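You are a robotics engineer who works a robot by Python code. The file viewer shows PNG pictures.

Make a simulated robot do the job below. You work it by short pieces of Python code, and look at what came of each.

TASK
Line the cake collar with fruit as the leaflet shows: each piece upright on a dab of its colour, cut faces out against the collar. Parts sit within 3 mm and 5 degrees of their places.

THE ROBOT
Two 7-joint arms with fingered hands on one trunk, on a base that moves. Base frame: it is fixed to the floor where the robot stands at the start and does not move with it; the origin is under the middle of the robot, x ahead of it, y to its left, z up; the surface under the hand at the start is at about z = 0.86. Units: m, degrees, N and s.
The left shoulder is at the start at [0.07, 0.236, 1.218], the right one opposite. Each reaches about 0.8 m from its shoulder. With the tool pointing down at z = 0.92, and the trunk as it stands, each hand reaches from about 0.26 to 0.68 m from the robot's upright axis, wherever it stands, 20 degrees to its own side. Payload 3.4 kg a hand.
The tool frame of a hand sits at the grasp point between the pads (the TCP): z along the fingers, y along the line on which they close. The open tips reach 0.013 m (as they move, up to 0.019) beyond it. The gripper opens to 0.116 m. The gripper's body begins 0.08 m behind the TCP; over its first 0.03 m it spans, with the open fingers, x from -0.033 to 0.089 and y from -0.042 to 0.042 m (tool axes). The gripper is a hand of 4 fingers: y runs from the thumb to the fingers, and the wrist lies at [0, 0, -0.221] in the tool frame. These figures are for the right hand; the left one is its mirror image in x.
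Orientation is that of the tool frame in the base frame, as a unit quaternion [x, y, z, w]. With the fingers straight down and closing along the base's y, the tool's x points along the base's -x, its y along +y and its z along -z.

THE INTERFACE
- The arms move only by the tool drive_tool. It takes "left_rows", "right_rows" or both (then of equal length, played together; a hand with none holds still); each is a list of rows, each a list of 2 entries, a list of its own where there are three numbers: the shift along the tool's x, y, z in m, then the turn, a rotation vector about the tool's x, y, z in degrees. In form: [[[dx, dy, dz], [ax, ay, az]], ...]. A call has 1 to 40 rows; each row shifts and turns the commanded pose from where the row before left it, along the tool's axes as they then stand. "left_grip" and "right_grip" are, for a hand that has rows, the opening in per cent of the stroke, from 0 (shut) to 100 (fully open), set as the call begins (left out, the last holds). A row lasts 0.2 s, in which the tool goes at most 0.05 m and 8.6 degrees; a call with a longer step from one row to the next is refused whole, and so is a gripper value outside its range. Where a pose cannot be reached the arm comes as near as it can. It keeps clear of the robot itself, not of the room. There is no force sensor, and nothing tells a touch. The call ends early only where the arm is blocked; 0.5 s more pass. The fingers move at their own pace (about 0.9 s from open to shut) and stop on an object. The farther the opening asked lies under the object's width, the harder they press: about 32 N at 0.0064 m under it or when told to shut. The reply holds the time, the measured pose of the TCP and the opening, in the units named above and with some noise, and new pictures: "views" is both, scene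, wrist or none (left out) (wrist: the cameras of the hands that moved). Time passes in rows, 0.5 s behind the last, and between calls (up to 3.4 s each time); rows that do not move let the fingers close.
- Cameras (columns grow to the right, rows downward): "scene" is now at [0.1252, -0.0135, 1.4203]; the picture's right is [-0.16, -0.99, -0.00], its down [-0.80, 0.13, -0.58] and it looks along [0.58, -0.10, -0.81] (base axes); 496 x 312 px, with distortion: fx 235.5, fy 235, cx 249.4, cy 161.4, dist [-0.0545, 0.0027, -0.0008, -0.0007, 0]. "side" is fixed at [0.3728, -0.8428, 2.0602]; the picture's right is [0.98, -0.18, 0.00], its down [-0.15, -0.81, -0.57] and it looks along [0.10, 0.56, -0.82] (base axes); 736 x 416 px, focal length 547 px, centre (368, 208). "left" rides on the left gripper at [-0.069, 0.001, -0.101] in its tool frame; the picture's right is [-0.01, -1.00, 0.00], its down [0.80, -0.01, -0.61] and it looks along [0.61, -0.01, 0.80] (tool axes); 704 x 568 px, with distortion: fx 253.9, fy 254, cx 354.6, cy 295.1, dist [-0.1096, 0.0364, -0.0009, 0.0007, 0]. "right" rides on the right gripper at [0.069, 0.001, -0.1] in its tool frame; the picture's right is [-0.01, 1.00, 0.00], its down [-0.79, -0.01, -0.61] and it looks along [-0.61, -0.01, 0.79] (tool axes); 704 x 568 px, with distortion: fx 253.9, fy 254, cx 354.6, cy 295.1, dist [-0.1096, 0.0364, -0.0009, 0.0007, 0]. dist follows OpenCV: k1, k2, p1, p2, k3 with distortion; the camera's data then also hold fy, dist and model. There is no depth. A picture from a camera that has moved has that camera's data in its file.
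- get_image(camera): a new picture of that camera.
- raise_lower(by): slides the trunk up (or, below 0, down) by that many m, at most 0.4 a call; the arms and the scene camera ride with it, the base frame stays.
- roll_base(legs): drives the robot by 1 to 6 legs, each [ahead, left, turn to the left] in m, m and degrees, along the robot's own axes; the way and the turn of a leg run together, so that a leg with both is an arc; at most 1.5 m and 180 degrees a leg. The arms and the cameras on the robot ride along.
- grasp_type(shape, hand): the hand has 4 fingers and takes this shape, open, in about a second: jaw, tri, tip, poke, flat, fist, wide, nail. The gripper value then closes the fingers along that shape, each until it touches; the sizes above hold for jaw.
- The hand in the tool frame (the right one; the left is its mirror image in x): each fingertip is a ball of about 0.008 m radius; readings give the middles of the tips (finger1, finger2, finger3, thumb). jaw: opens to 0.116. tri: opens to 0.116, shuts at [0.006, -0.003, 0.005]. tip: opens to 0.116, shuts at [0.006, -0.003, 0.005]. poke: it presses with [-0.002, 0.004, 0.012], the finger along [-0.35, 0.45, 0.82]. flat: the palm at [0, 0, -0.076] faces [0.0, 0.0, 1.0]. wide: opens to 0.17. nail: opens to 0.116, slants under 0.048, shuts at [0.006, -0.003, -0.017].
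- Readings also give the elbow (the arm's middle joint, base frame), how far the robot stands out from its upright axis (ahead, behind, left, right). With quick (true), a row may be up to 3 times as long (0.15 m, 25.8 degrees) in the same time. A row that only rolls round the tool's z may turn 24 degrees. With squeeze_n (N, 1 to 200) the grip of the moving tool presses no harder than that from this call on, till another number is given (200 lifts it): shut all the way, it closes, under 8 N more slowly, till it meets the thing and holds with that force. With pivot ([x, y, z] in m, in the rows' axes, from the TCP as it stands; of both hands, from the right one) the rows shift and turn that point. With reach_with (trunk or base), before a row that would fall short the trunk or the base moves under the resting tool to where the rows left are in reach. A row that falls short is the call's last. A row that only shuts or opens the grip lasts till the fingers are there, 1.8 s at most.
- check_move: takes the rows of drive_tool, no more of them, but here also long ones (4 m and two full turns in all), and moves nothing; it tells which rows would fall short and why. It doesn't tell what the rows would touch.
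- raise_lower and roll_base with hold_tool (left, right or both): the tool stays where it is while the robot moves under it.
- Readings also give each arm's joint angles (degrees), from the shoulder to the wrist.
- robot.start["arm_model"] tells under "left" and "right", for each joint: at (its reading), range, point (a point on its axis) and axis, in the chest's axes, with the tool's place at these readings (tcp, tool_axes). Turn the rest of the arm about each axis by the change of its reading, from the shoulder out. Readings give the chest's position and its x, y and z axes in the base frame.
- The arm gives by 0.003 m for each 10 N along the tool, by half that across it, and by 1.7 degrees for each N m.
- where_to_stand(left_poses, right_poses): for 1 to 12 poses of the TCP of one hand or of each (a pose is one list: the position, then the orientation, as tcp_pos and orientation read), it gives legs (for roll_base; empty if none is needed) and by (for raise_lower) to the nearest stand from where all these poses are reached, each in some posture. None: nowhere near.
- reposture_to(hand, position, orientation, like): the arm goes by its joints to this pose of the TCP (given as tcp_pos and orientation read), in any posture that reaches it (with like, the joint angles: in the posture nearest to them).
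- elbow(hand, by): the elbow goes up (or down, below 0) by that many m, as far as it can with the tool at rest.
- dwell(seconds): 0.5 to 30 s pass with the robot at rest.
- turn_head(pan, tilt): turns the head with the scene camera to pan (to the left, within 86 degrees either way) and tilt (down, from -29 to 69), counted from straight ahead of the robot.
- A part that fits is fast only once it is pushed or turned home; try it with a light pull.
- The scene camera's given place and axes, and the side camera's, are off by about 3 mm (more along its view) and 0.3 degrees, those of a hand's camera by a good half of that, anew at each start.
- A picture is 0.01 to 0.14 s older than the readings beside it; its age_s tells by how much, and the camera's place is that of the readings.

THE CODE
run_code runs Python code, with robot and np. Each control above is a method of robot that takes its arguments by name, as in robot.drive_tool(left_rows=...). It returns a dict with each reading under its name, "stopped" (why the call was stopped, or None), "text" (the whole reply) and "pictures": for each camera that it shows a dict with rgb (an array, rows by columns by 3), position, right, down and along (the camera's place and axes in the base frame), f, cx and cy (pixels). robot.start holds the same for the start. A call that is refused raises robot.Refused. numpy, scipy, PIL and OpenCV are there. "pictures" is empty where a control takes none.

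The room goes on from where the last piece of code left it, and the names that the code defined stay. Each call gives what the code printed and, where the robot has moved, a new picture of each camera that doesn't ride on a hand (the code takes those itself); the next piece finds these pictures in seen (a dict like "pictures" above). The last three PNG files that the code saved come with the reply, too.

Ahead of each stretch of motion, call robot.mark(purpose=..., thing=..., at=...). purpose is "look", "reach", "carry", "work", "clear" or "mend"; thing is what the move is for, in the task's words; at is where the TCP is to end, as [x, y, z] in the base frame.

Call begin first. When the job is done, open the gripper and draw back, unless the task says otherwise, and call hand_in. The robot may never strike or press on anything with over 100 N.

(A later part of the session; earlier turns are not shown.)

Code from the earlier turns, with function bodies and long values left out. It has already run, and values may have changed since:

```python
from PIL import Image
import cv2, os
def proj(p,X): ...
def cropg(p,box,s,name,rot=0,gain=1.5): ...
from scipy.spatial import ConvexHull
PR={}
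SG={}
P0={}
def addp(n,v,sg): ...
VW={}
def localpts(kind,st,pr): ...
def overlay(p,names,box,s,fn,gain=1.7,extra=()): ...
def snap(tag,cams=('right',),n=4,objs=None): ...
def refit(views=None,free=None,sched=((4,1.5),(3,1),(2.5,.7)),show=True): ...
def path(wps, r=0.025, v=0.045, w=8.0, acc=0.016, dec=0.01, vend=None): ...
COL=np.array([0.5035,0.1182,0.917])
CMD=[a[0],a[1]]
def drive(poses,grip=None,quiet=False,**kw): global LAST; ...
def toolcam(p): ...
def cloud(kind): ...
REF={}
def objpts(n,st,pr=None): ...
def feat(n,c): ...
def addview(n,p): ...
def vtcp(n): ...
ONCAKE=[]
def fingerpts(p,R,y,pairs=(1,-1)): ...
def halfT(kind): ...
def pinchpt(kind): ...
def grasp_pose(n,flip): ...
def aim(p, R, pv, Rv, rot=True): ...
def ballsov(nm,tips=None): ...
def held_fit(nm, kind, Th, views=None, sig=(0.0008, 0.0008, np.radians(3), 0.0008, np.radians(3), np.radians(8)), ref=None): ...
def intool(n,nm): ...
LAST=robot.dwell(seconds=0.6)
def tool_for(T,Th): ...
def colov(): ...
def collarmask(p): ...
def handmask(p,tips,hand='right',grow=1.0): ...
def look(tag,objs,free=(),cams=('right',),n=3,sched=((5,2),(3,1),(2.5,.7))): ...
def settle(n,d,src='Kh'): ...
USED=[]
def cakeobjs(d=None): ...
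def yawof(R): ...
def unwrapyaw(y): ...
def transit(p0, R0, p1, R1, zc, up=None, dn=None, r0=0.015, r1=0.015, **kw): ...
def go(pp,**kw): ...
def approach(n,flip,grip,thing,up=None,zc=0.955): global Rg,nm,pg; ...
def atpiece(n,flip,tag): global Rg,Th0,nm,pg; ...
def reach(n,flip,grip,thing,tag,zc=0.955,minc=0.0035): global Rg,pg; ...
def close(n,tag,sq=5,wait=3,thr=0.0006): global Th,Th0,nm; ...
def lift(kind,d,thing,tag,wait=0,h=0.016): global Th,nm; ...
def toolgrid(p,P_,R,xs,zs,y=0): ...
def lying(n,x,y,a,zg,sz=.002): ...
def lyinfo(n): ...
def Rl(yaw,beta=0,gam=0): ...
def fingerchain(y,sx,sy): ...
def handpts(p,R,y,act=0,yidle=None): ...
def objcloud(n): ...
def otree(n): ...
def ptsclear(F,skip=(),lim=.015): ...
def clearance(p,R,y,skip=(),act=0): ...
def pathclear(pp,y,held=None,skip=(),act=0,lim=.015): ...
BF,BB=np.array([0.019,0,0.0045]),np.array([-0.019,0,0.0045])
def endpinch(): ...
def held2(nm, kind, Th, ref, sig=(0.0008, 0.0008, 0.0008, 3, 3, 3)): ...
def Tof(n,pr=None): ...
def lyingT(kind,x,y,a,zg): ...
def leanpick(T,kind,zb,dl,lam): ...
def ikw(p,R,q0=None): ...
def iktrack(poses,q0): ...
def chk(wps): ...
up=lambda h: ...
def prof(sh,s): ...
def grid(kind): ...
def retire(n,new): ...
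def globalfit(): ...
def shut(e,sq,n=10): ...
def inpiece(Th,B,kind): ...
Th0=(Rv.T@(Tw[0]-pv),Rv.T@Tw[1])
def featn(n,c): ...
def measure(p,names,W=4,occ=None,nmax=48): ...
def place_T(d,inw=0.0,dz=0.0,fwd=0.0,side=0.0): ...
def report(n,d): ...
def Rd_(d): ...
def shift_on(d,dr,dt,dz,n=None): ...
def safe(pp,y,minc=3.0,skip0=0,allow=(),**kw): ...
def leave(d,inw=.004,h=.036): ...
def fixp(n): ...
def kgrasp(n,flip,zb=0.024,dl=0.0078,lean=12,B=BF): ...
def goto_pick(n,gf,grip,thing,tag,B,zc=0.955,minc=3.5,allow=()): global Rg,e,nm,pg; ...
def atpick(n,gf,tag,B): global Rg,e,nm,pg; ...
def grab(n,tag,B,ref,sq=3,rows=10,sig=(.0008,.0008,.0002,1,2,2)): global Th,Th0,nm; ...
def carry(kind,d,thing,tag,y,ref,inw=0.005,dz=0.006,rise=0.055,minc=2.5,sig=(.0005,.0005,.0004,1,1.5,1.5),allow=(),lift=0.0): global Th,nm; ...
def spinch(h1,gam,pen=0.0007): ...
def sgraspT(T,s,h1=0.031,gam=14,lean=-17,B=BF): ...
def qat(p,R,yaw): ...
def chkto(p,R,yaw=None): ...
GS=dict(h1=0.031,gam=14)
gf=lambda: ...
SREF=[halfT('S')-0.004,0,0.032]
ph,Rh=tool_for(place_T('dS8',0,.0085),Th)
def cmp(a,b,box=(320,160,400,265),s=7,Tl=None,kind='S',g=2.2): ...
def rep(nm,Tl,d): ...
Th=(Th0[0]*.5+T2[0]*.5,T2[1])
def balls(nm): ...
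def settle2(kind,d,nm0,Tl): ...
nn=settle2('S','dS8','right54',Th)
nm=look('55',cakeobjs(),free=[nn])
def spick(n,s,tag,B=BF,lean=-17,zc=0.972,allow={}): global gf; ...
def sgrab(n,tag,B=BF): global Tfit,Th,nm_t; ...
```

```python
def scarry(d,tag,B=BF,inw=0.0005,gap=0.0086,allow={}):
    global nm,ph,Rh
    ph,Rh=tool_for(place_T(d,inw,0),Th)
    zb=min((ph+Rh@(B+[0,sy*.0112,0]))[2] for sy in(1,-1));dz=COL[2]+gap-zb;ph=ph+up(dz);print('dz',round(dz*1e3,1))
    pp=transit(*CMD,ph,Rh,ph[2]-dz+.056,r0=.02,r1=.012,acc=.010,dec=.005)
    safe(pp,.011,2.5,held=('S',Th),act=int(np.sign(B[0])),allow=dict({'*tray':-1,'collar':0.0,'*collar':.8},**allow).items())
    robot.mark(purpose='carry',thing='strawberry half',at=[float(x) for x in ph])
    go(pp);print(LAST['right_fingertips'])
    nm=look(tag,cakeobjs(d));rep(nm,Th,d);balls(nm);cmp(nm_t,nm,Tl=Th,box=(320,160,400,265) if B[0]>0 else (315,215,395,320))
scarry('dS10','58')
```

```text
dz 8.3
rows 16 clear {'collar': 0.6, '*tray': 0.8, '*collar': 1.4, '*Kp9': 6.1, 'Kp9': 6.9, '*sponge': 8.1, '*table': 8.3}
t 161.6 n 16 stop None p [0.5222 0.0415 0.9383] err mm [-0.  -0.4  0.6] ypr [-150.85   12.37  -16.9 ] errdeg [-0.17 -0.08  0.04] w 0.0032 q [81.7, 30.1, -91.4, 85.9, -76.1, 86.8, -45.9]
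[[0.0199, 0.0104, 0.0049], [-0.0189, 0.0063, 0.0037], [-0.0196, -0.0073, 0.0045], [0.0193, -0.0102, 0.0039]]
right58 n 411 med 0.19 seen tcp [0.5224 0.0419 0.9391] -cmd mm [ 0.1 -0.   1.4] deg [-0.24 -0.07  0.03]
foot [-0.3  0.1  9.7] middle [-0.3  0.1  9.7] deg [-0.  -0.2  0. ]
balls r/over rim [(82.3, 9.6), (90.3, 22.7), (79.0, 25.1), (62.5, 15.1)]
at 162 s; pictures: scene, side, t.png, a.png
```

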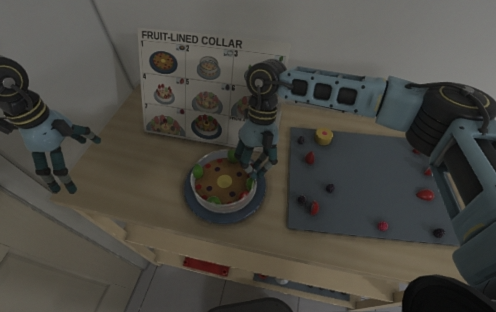

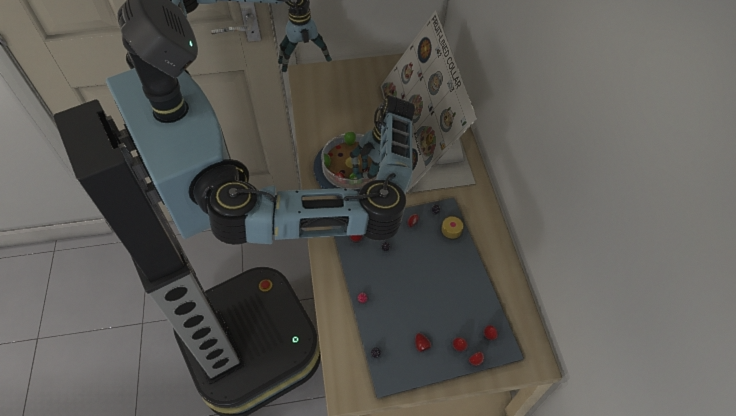

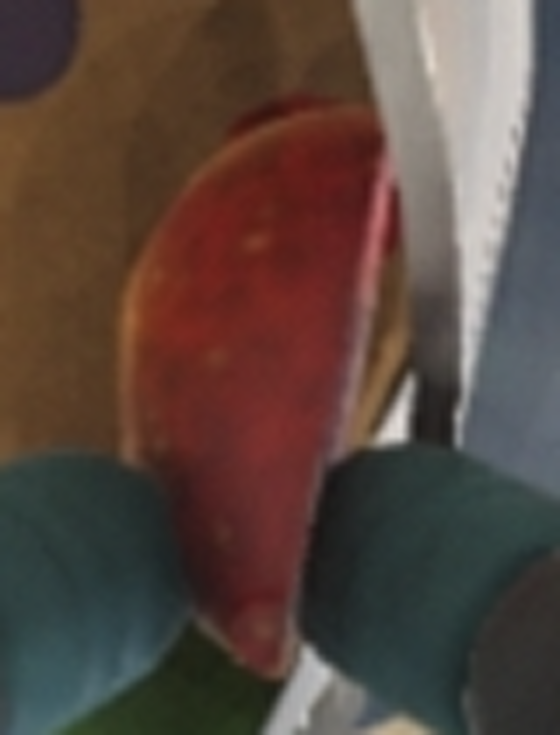

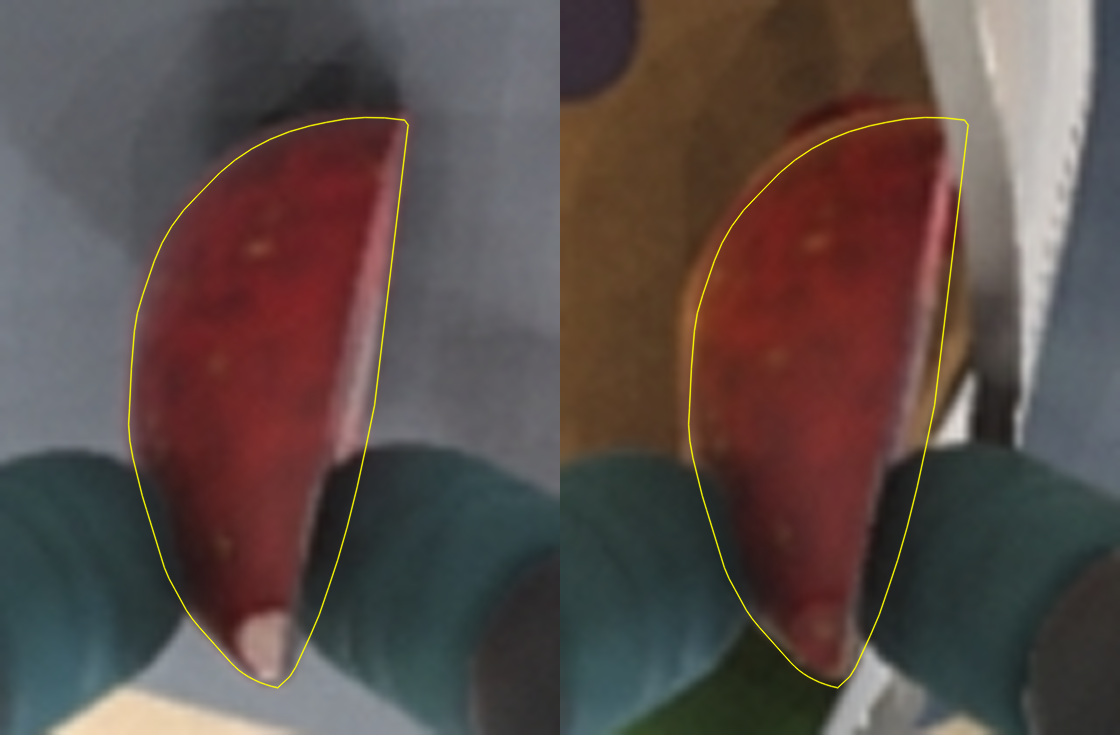

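```python
def srelease(d,tag,adj=None,grip=14):
    global nm
    if adj is not None: drive([(CMD[0]+Rd_(d)@np.array(adj)/1e3,CMD[1])])
    nm0=nm
    robot.mark(purpose='clear',thing='strawberry half',at=[float(x) for x in CMD[0]+up(.03)])
    drive([tuple(CMD)],grip=grip,squeeze_n=200);print(LAST['right_fingertips'])
    nn=settle2('S',d,nm0,Th)
    nm=look(tag,cakeobjs(),free=[nn]);report(nn,d)
    overlay(VW[nm],cakeobjs(),(280,130,440,330),5,'a.png',gain=2.1)
    snap(tag,('left',),objs=cakeobjs());refit(['left'+tag],['v_left'+tag],show=False);overlay(VW['left'+tag],cakeobjs(),(275,330,465,450),5,'b.png',gain=1.9)
srelease('dS10','59',[0,0,-1.2])
```

```text
t 161.9 n 1 stop None p [0.5223 0.0415 0.9382] err mm [ 0.1 -0.4  1.7] ypr [-150.85   12.37  -16.9 ] errdeg [-0.17 -0.08  0.04] w 0.0032 q [81.7, 30.1, -91.4, 85.9, -76.1, 86.8, -45.9]
t 163.4 n 1 stop None p [0.5226 0.042  0.9366] err mm [0.4 0.1 0.1] ypr [-150.85   12.37  -16.9 ] errdeg [-0.17 -0.08  0.04] w 0.0176 q [81.5, 30.1, -91.4, 85.7, -76.2, 86.8, -46.1]
[[0.0187, 0.0172, 0.0053], [-0.0188, 0.0159, 0.0038], [-0.0187, -0.0164, 0.004], [0.0194, -0.0156, 0.0035]]
right59 n 434 med 0.21 seen tcp [0.5231 0.0412 0.9371] -cmd mm [ 0.9 -0.7  0.7] deg [-0.15 -0.03 -0.02]
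Sp10 at dS10 radial/tangent/up mm [1.6 1.  0. ] deg [ 0.  -0.  -6.8]
at 163 s; pictures: scene, side, a.png, b.png
```

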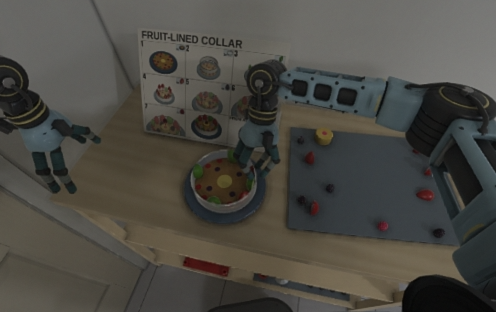

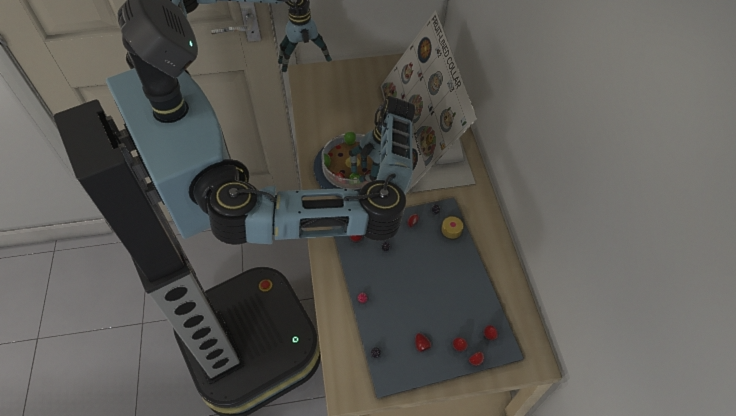

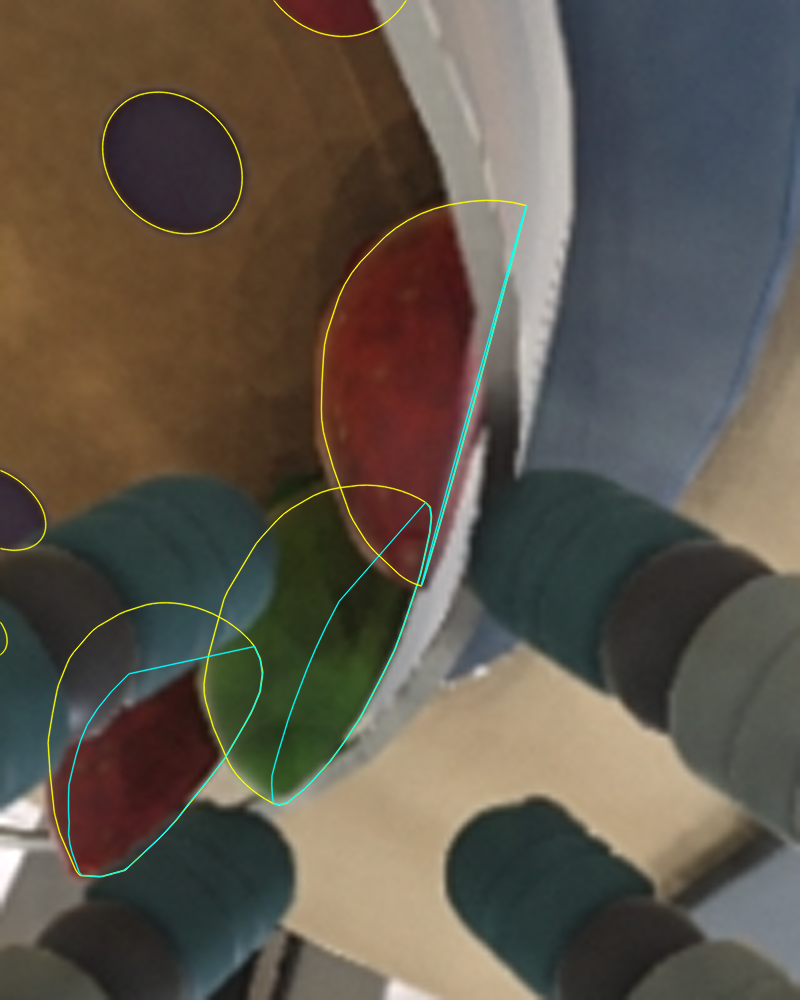

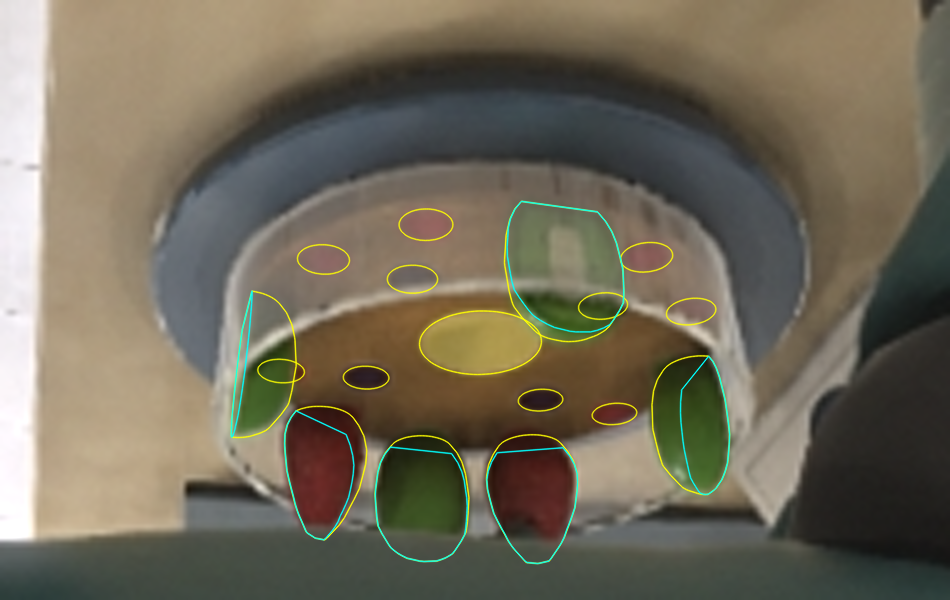

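```python
def setrel(n,d,dr,dt,da):
    T=place_T(d);t=T[0]+T[1]@[dr/1e3,dt/1e3,0];PR[n][:3]=[t[0],t[1],np.arctan2(T[1][1,0],T[1][0,0])+np.radians(da)]
box=(335,160,395,260);ims=[np.array(cropg(VW['right59'],box,7,'t.png',gain=2.3))]
for a in [(1.3,0.3,0),(1.3,0.3,-3)]:
    setrel('Sp10','dS10',*a);ims.append(overlay(VW['right59'],['Sp10'],box,7,'t.png',gain=2.3))
Image.fromarray(np.hstack(ims)).save('a.png')
import os;os.remove('t.png')
```

```text
at 163 s; pictures: a.png
```

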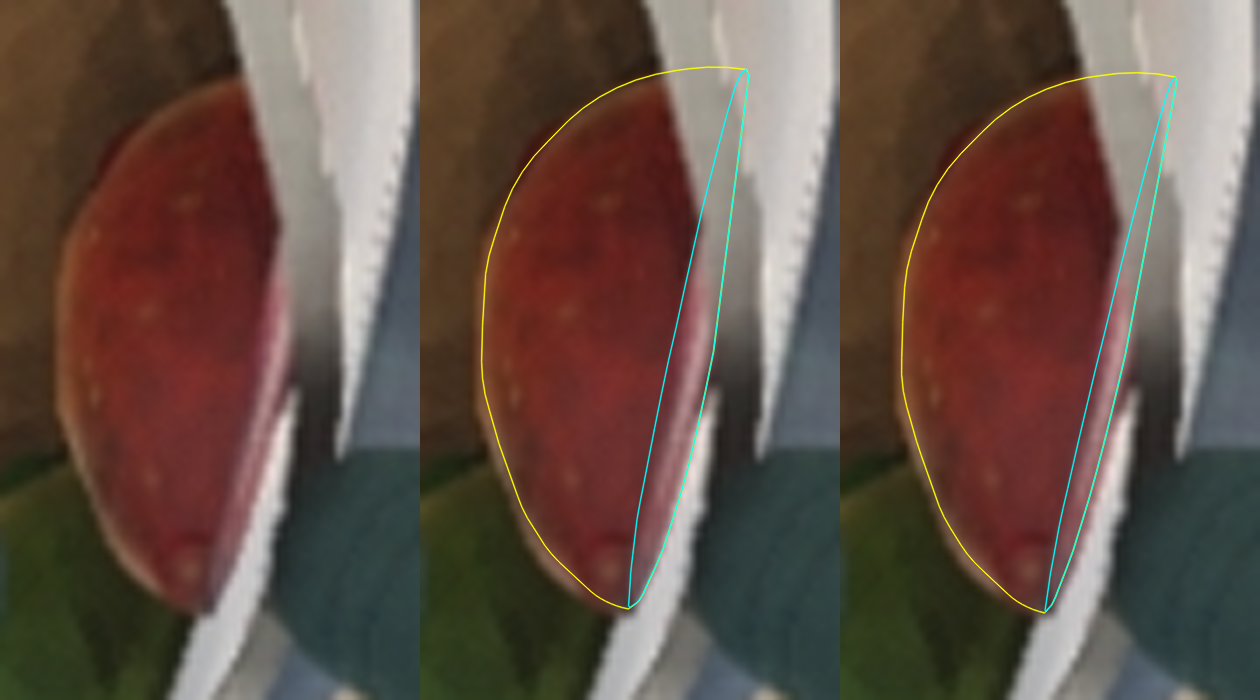

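```python
def pin(n,d,dr,dt,da):
    setrel(n,d,dr,dt,da);P0[n][:3]=PR[n][:3];SG[n][:3]=[.001,.001,.02]
pin('Sp10','dS10',1.2,0,-1);pin('Sp8','dS8',.3,-.3,-.8)
spick('S2',1,'60')
```

```text
rows 11 clear {'collar': 3.5, 'Sp10': 4.7, 'S2': 6.8, 'Kp9': 11.6}
t 166.4 n 11 stop None p [ 0.6162 -0.1125  0.9126] err mm [ 1.3 -0.4  0.7] ypr [-143.43   13.81  -16.8 ] errdeg [-0.01 -0.14  0.13] w 0.0244 q [79.3, 46.1, -91.6, 75.9, -77.9, 92.4, -78.9]
right60 n 157 med 0.29 seen tcp [ 0.6152 -0.1128  0.9129] -cmd mm [ 0.3 -0.7  1.1] deg [ 0.06 -0.13  0.07]
S2 refit by [-0.1 -0.  -0.3] ball in piece [-3.5 -0.1 35.1] e [-0.4  0.6 -1.2] rot [-0.1  0.1 -0.3]
[[0.0186, 0.0194, 0.0051], [-0.0186, 0.0197, 0.0042], [-0.0191, -0.0191, 0.0046], [0.0188, -0.0208, 0.0044]]
at 166 s; pictures: scene, side, a.png
```

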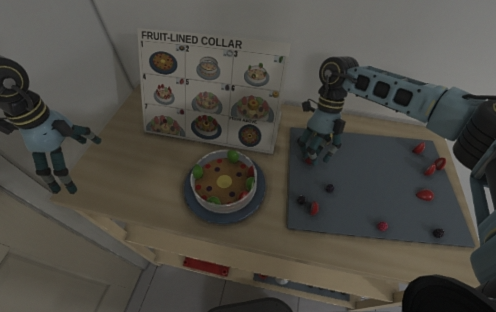

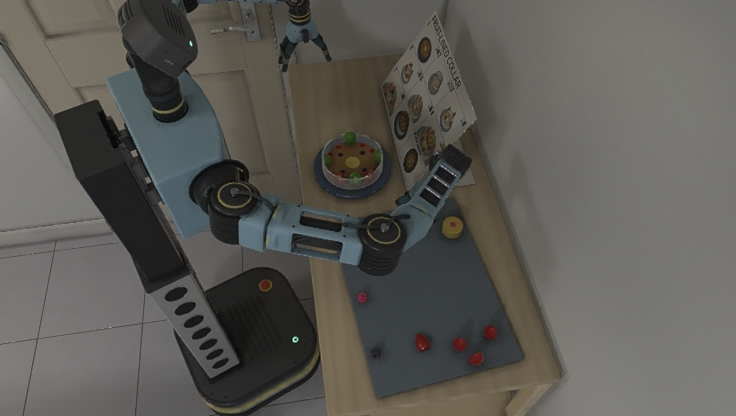

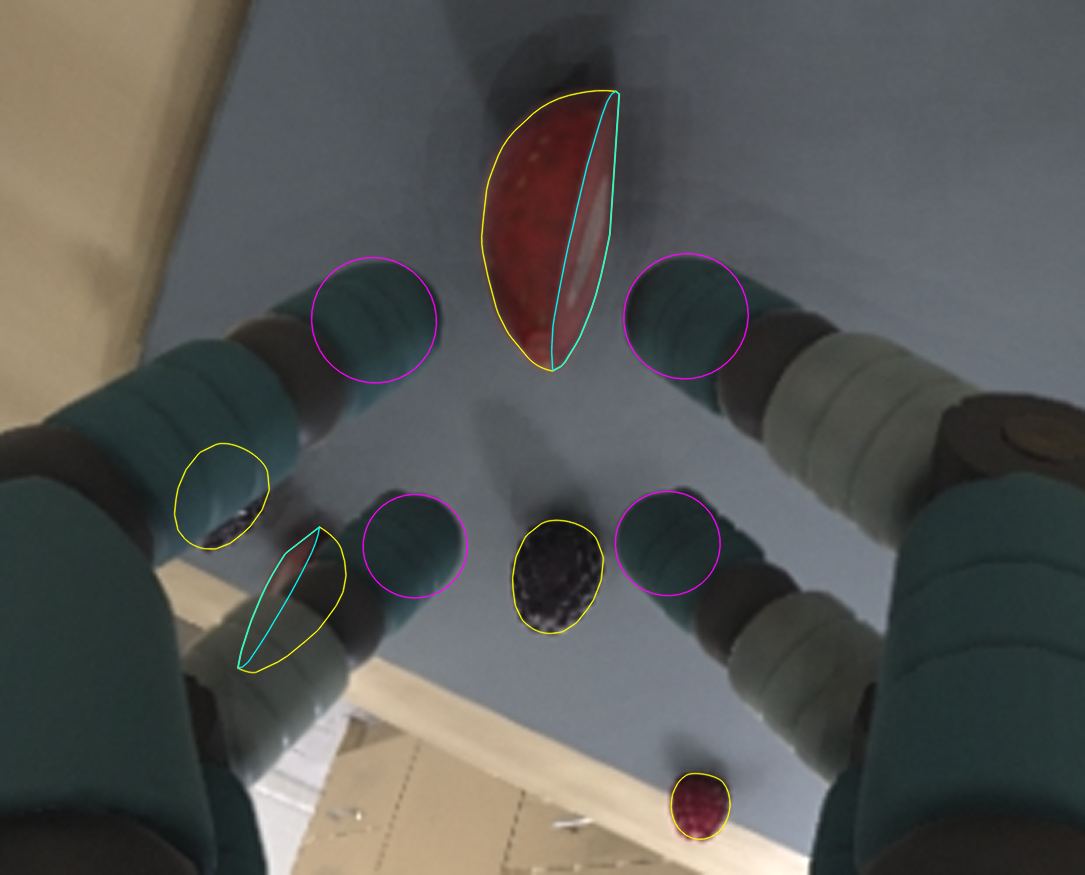

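```python
sgrab('S2','61')
```

```text
t 168.3 n 9 stop None p [ 0.6144 -0.1113  0.9105] err mm [-0.2  0.1 -0.2] ypr [-143.43   13.81  -16.8 ] errdeg [-0.01 -0.14  0.13] w 0.0048 q [79.0, 45.9, -91.7, 76.0, -78.0, 92.1, -78.7]
[[0.0192, 0.0093, 0.0043], [-0.0187, 0.0072, 0.0041], [-0.0182, -0.0066, 0.0043], [0.0188, -0.0122, 0.0051]]
right61 n 88 med 0.33 seen tcp [ 0.6139 -0.1113  0.9111] -cmd mm [-0.6  0.2  0.4] deg [ 0.09 -0.1   0.08]
held n 59 med 0.2 moved mm [-1.8 -0.1  0. ] deg [-1.2 -3.  -1.4] sd [0.1 0.2 0.2] [0.5 0.3 0.6]
ball in piece before [ 2.8 -0.2 33.1] now [ 4.7 -0.1 33.1] face at 8.2
at 168 s; pictures: scene, side, a.png
```

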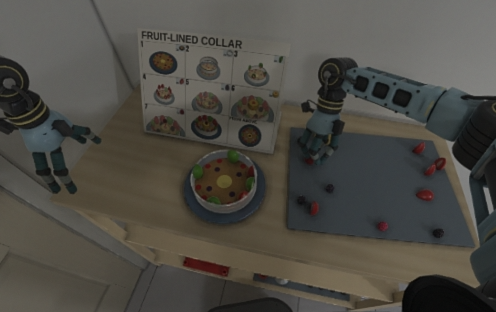

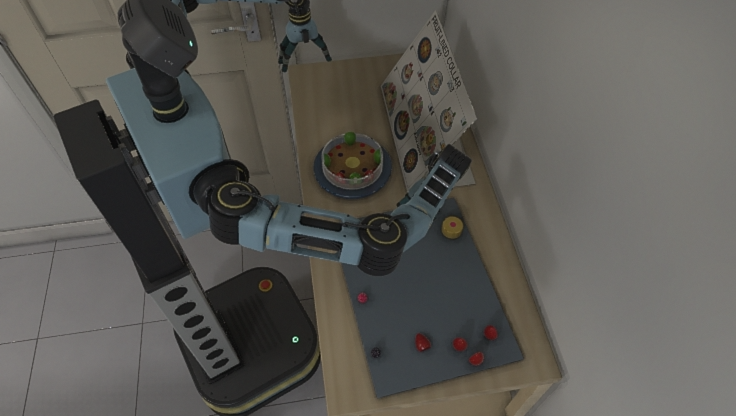

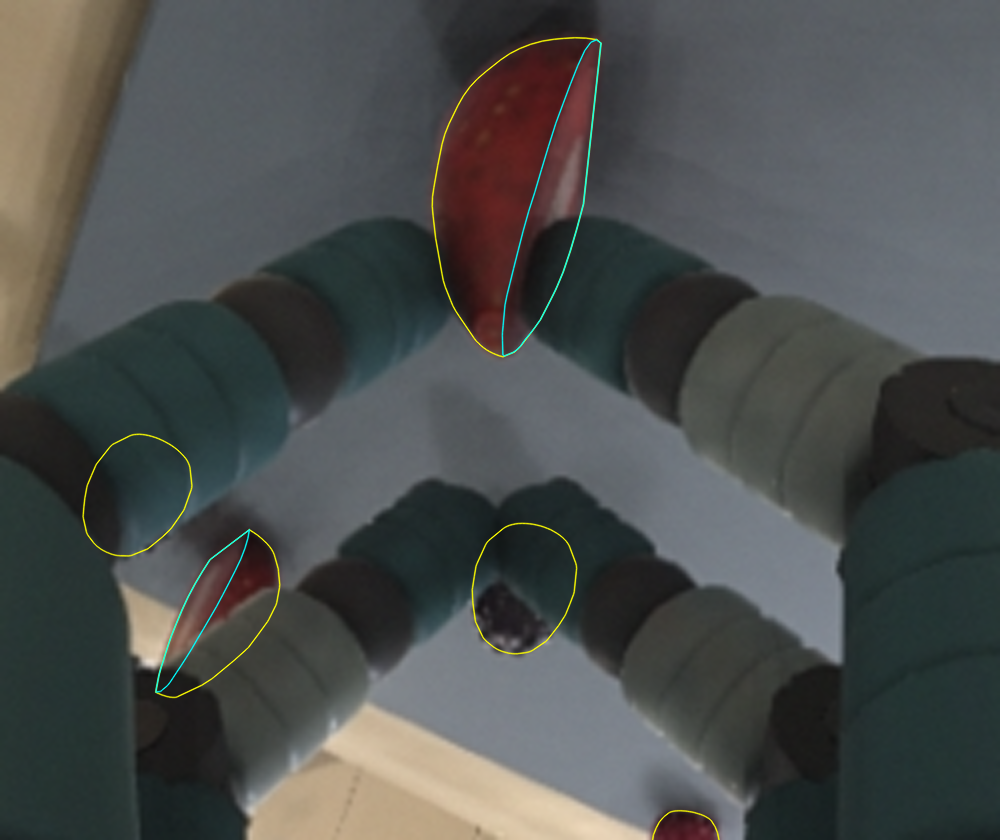

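```python
scarry('dS11','62',inw=0.001,gap=0.0082)
```

```text
dz 9.1
rows 14 clear {'collar': 0.3, '*tray': 0.7, '*collar': 1.8, '*Kp0': 4.7, 'Sp10': 6.2, '*table': 8.2, '*Sp10': 8.5, '*sponge': 8.9}
t 172.0 n 14 stop None p [0.557  0.0631 0.9375] err mm [-1.4  2.7 -0. ] ypr [-121.71   16.82  -15.71] errdeg [-0.23  0.05  0.05] w 0.0047 q [80.7, 16.0, -89.3, 62.3, -78.3, 97.4, -83.2]
[[0.0192, 0.0093, 0.0043], [-0.0187, 0.0072, 0.0041], [-0.0182, -0.0066, 0.0043], [0.0188, -0.0122, 0.0051]]
right62 n 445 med 0.19 seen tcp [0.5578 0.0631 0.9374] -cmd mm [-0.7  2.8 -0.1] deg [-0.16  0.02  0.1 ]
foot [-3.   1.8  8.9] middle [-3.1  1.8  8.9] deg [-0.1 -0.1  0.1]
balls r/over rim [(79.9, 8.7), (89.0, 19.4), (76.9, 23.1), (59.1, 14.4)]
at 172 s; pictures: scene, side, t.png, a.png
```

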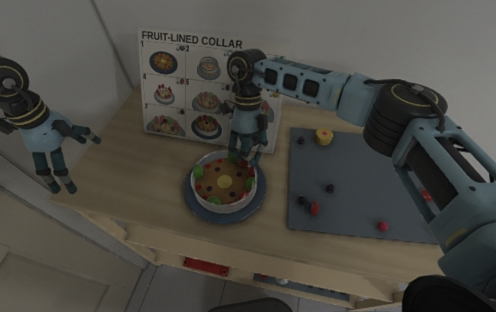

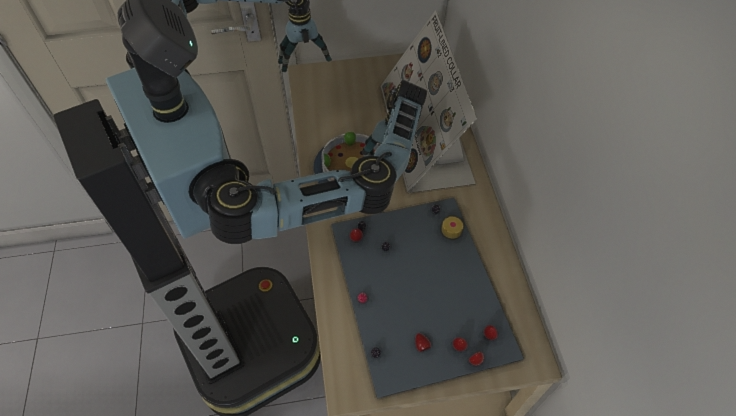

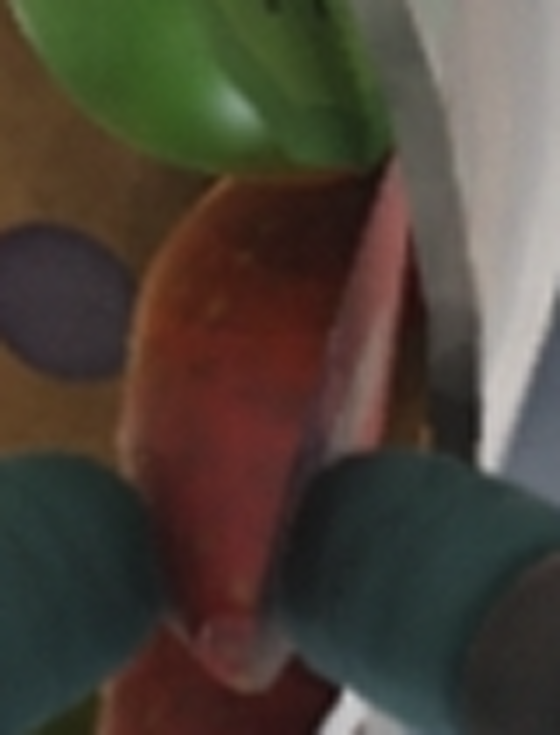

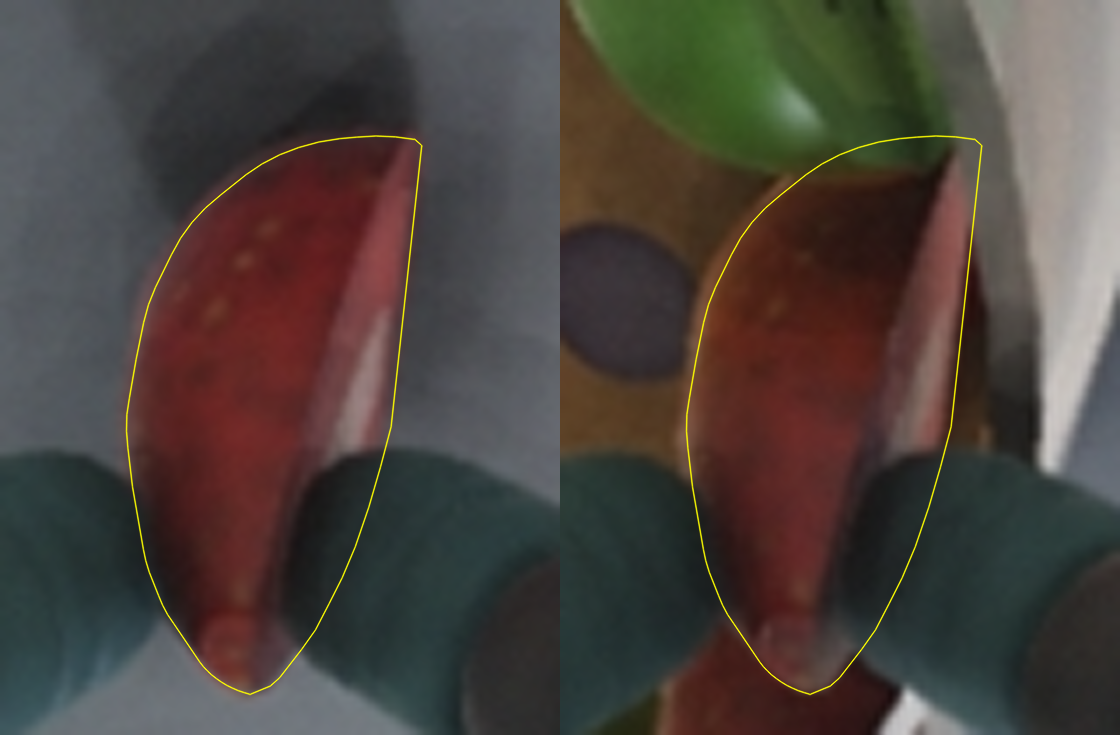

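```python
def sadj(d,tag,want=(-1.0,0),dz=0.0,k=1.0):
    global nm
    nm=look(tag+'a',cakeobjs(d));ec,a=rep(nm,Th,d)
    v=np.array([want[0]-ec[0]*1e3,want[1]-ec[1]*1e3,0])*k+[0,0,dz];print('shift',v.round(1))
    p1=CMD[0]+Rd_(d)@v/1e3
    drive(path([tuple(CMD),(p1,CMD[1])],acc=.004,dec=.003))
    nm=look(tag,cakeobjs(d));rep(nm,Th,d);balls(nm)
sadj('dS11','63',want=(-.8,-.3),k=.85)
```

```text
right63a n 445 med 0.18 seen tcp [0.5578 0.0631 0.9374] -cmd mm [-0.6  2.8 -0.1] deg [-0.16  0.02  0.1 ]
foot [-3.   1.8  8.9] middle [-3.1  1.9  8.9] deg [-0.1 -0.1  0.1]
shift [ 1.9 -1.8  0. ]
t 172.8 n 2 stop None p [0.558  0.0591 0.9376] err mm [-1.   1.3  0.1] ypr [-121.69   16.87  -15.55] errdeg [-0.07  0.01  0.02] w 0.0047 q [80.7, 16.8, -89.3, 63.2, -78.3, 97.4, -83.2]
right63 n 448 med 0.22 seen tcp [0.5586 0.0589 0.9379] -cmd mm [-0.4  1.1  0.3] deg [-0.   -0.01  0.07]
foot [-0.  -1.1  9.4] middle [-0.  -1.1  9.4] deg [ 0.  -0.   0.1]
balls r/over rim [(82.9, 9.2), (92.9, 19.8), (80.9, 23.5), (62.2, 14.9)]
at 173 s; pictures: scene, side
```

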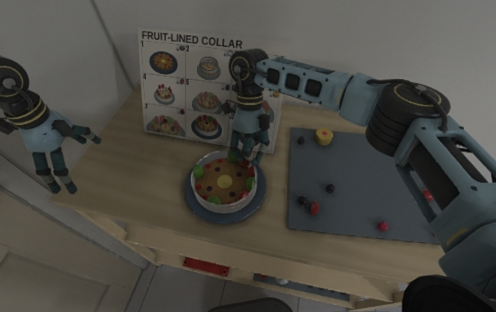

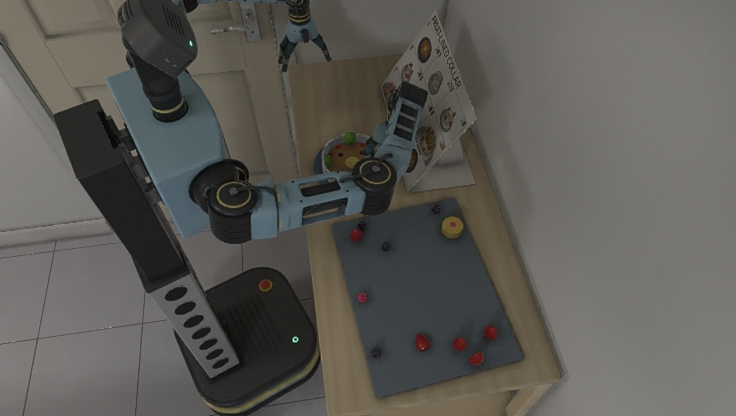

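```python
adj=Rd_('dS11').T@np.array([-.4,1.1,.3])+[-.4,.3,-1.0]
drive([(CMD[0]+Rd_('dS11')@adj/1e3,CMD[1])])
nm=look('64a',cakeobjs('dS11'));ec,a=rep(nm,Th,'dS11');balls(nm)
def srelease(d,tag,grip=14,box=(335,160,395,265)):
    global nm
    nm0=nm
    robot.mark(purpose='clear',thing='strawberry half',at=[float(x) for x in CMD[0]+up(.03)])
    drive([tuple(CMD)],grip=grip,squeeze_n=200);print(LAST['right_fingertips'])
    nn=settle2('S',d,nm0,Th);SG[nn][2]=.015
    nm=look(tag,cakeobjs(),free=[nn]);report(nn,d)
    a=np.array(cropg(VW[nm],box,8,'a.png',gain=2.3));b=overlay(VW[nm],[nn],box,8,'a.png',gain=2.3);Image.fromarray(np.hstack([a,b])).save('a.png')
    snap(tag,('left',),objs=cakeobjs());refit(['left'+tag],['v_left'+tag],show=False);overlay(VW['left'+tag],cakeobjs(),(275,330,465,450),5,'b.png',gain=1.9)
if np.hypot(ec[0]+.0008,ec[1])<.0015: srelease('dS11','64',grip=16)
```

```text
t 173.5 n 1 stop None p [0.5581 0.0583 0.9368] err mm [-0.3 -1.1 -0. ] ypr [-121.81   16.81  -15.74] errdeg [-0.25  0.06 -0.05] w 0.0047 q [80.7, 16.9, -89.3, 63.4, -78.3, 97.4, -83.1]
right64a n 455 med 0.19 seen tcp [0.558  0.059  0.9377] -cmd mm [-0.4 -0.3  0.9] deg [-0.08 -0.    0.08]
foot [-0.6 -1.4  9.2] middle [-0.6 -1.4  9.2] deg [-0.1 -0.   0.1]
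balls r/over rim [(82.3, 9.0), (92.5, 19.6), (80.6, 23.3), (61.6, 14.7)]
t 174.9 n 1 stop None p [0.5582 0.0585 0.9363] err mm [-0.2 -0.9 -0.5] ypr [-121.71   16.82  -15.71] errdeg [-0.23  0.05  0.05] w 0.019 q [80.7, 16.8, -89.3, 63.3, -78.3, 97.4, -83.1]
[[0.0192, 0.0191, 0.0053], [-0.0182, 0.0168, 0.005], [-0.0195, -0.0171, 0.0049], [0.0192, -0.0164, 0.0048]]
right64 n 464 med 0.19 seen tcp [0.5581 0.0592 0.9369] -cmd mm [-0.3 -0.1  0.1] deg [-0.1   0.08  0.1 ]
Sp11 at dS11 radial/tangent/up mm [ 1.   0.2 -0. ] deg [ 0.  -0.   0.1]
at 175 s; pictures: scene, side, a.png, b.png
```

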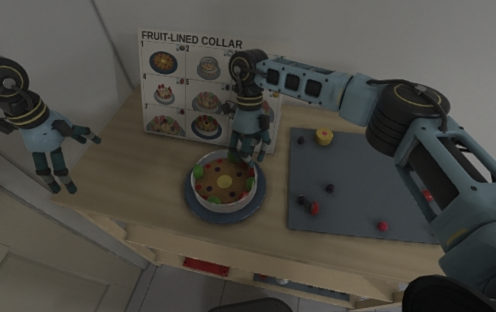

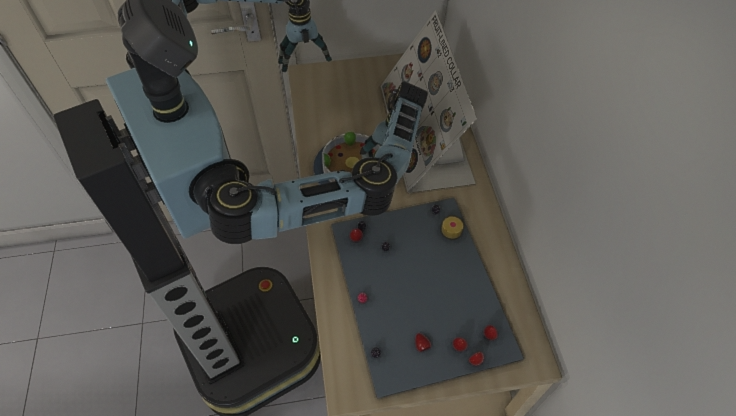

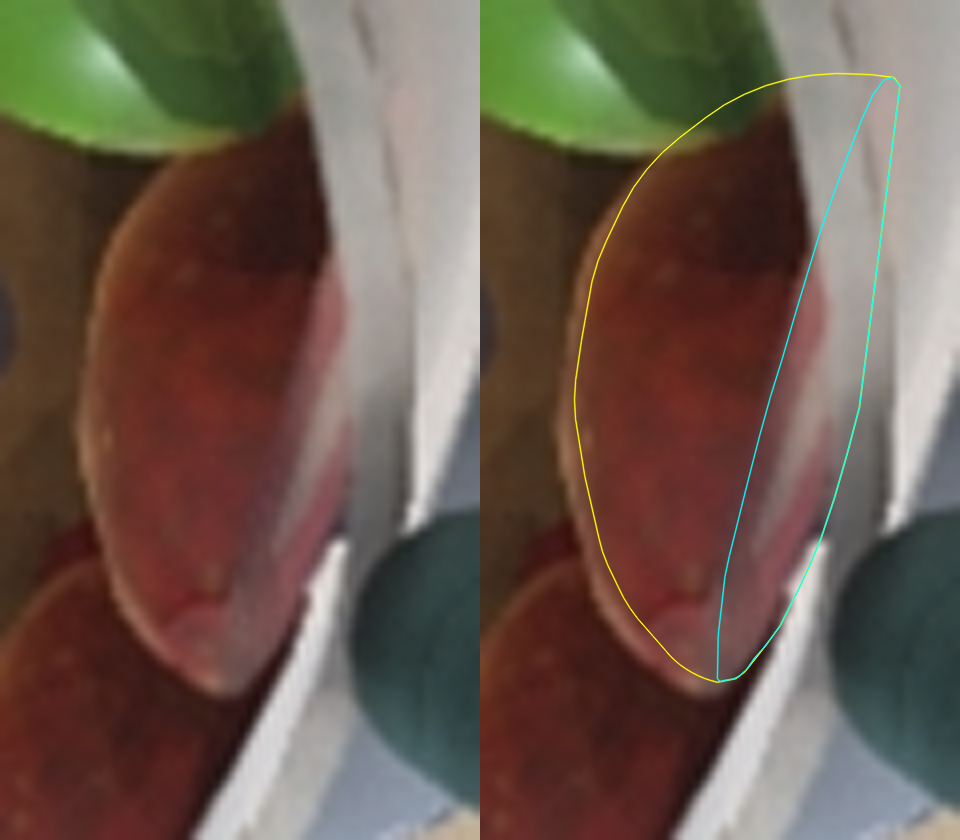

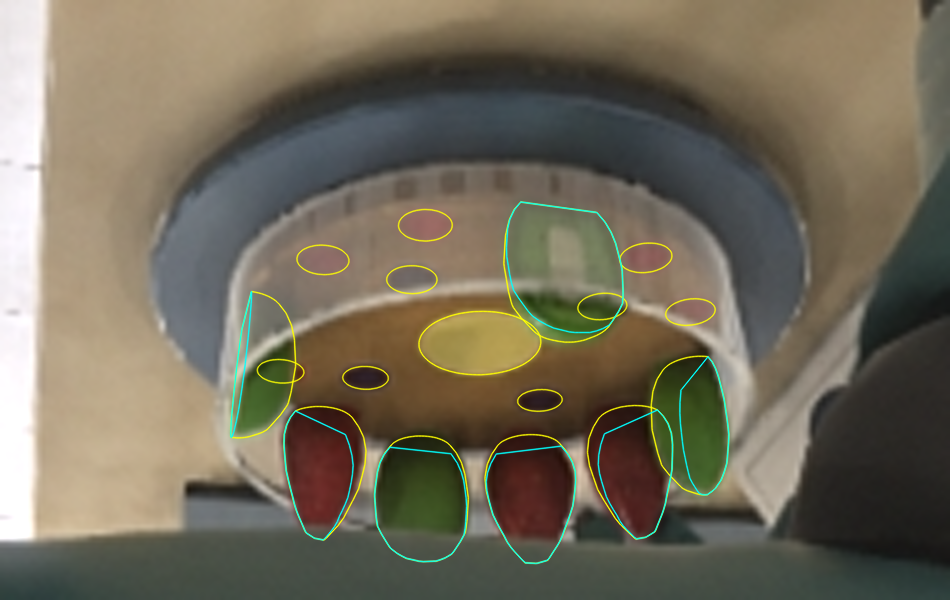

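```python
pin('Sp11','dS11',.3,-.8,0)
spick('S1',-1,'65')
```

```text
rows 16 clear {'collar': 3.7, 'Sp11': 6.5, 'S1': 6.8, 'B1': 9.2, 'Sp10': 12.4}
t 179.0 n 16 stop None p [ 0.4587 -0.1142  0.9118] err mm [ 0.3  1.3 -0.1] ypr [177.7  -14.06 -17.01] errdeg [-0.16  0.11  0.1 ] w 0.0227 q [84.0, 52.6, -102.2, 116.4, -84.4, 91.1, -1.2]
right65 n 136 med 0.37 seen tcp [ 0.4582 -0.1155  0.912 ] -cmd mm [-0.2  0.   0.1] deg [-0.2   0.15 -0.05]
S1 refit by [ 0.1 -0.   0.2] ball in piece [-4.3  0.3 33.8] e [0.3 0.  0. ] rot [-0.1 -0.2  0.2]
[[0.0185, 0.0203, 0.005], [-0.0183, 0.0199, 0.0051], [-0.0185, -0.0203, 0.005], [0.019, -0.0189, 0.005]]
at 179 s; pictures: scene, side, a.png
```

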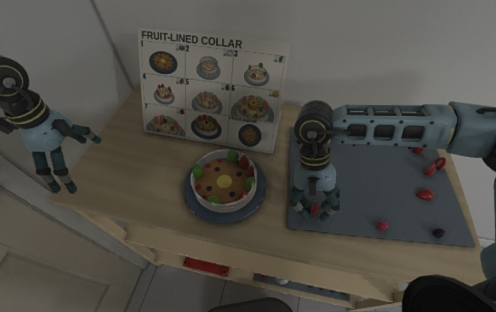

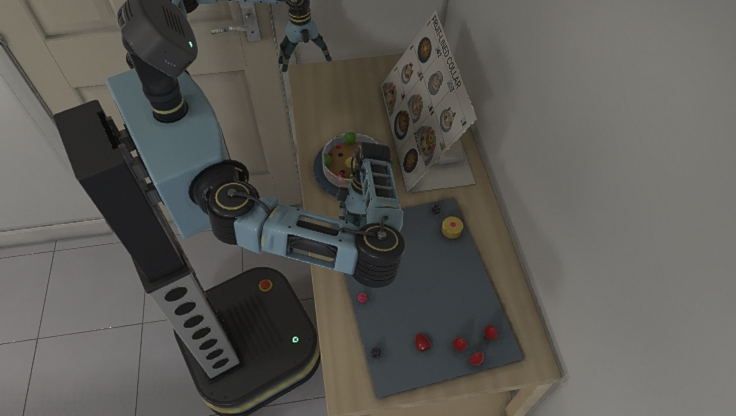

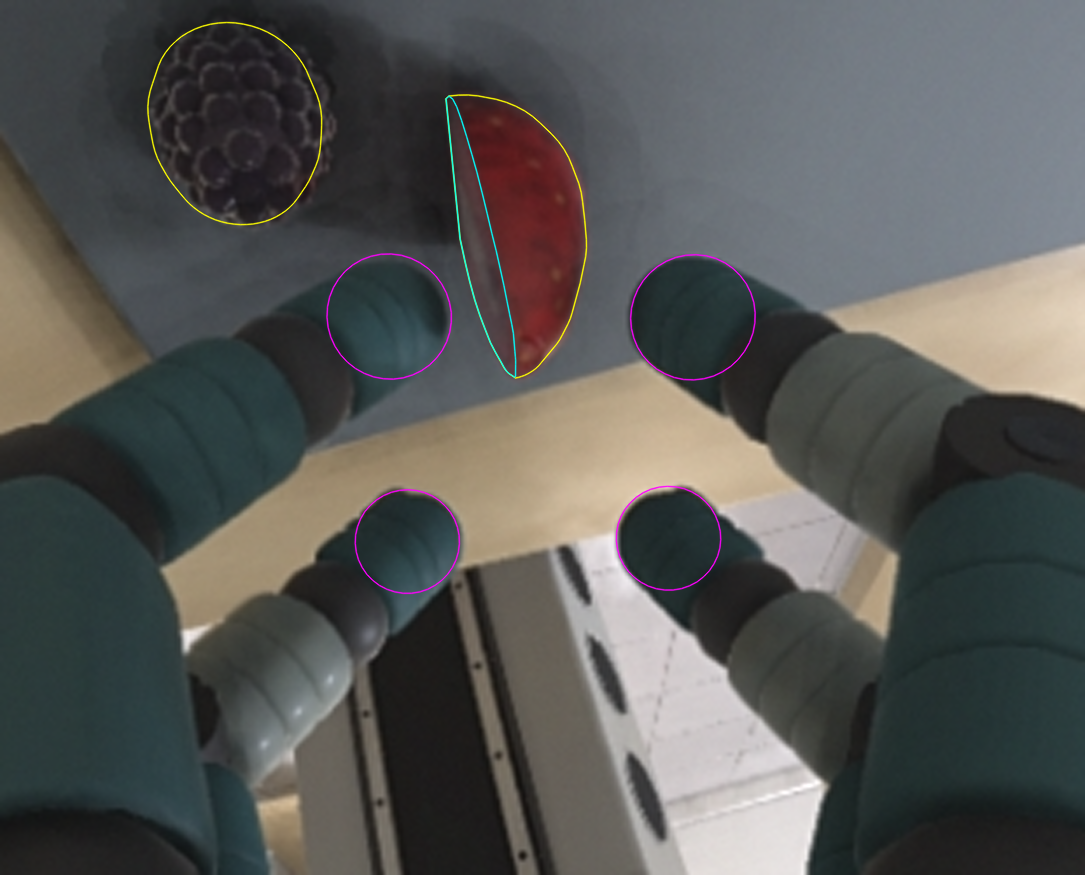

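```python
sgrab('S1','66')
```

```text
t 181.6 n 9 stop None p [ 0.4585 -0.1147  0.9128] err mm [-0.2  0.8  0.9] ypr [177.7  -14.06 -17.01] errdeg [-0.16  0.11  0.1 ] w 0.0027 q [84.1, 52.6, -102.1, 116.4, -84.3, 91.1, -1.1]
[[0.0189, 0.0113, 0.0055], [-0.0185, 0.0074, 0.0037], [-0.0188, -0.0071, 0.004], [0.0192, -0.0097, 0.0054]]
right66 n 103 med 0.82 seen tcp [ 0.4583 -0.1148  0.9126] -cmd mm [-0.4  0.7  0.7] deg [-0.13  0.13 -0.1 ]
held n 45 med 0.22 moved mm [ 0.3  0.1 -0. ] deg [ 0.2  0.8 -3.1] sd [0.2 0.2 0.2] [0.5 0.7 1.5]
ball in piece before [ 4.7  0.2 34.6] now [ 4.3  0.1 34.6] face at 8.2
at 182 s; pictures: scene, side, a.png
```

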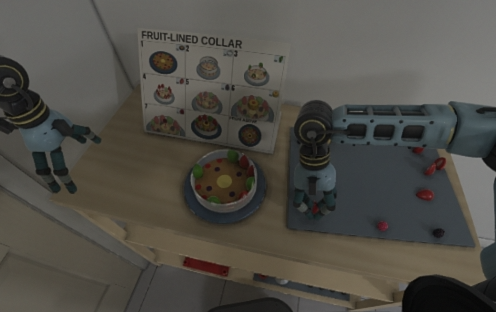

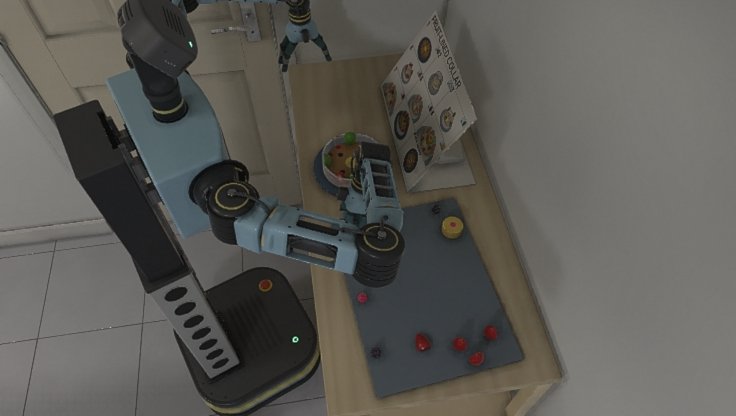

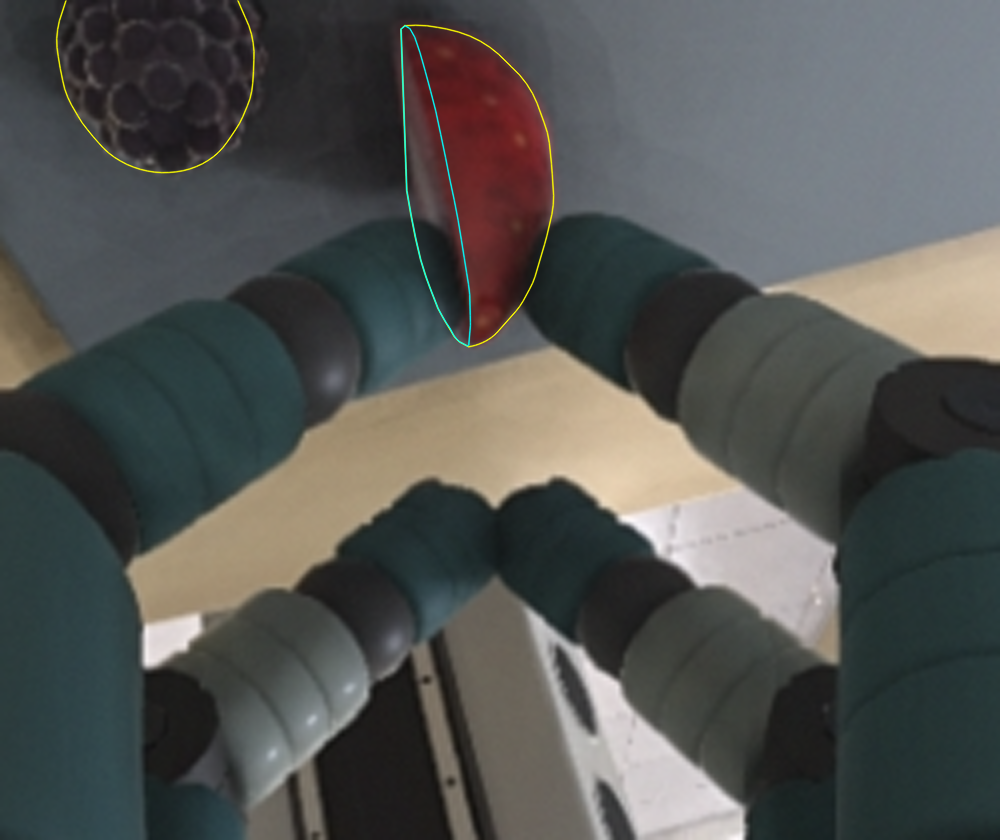

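```python
def ovT(v,Tl,box,s,g=2.4,kind='S',draw=True):
    im=np.array(cropg(VW[v],box,s,'a.png',gain=g));q=toolcam(VW[v])
    def dr(uv,col):
        z=((uv-np.array(box[:2])+.5)*s-.5);cv2.polylines(im,[np.round(z*8).astype(np.int32)],True,col,1,cv2.LINE_AA,3)
    if draw:
        uv=proj(q,localpts(kind,grid(kind),PR)@Tl[1].T+Tl[0]);dr(uv[ConvexHull(uv).vertices],(255,255,0))
        s_=np.sin(np.linspace(0,np.pi/2,20));st=np.r_[np.c_[s_,0*s_],np.c_[s_[::-1],0*s_+np.pi]]
        if kind in 'SK': dr(proj(q,localpts(kind,st,PR)@Tl[1].T+Tl[0]),(0,255,255))
    return im
def inview(v,n):
    pv,Rv=vtcp(v);t,R=Tof(n);return Rv.T@(t-pv),Rv.T@R
box=(322,170,374,264)
Image.fromarray(np.hstack([ovT('right65',inview('right65','S1'),box,7,g=3),ovT('right66',Th0,box,7,g=3),ovT('right66',Th,box,7,g=3)])).save('a.png')
```

```text
at 182 s; pictures: a.png
```

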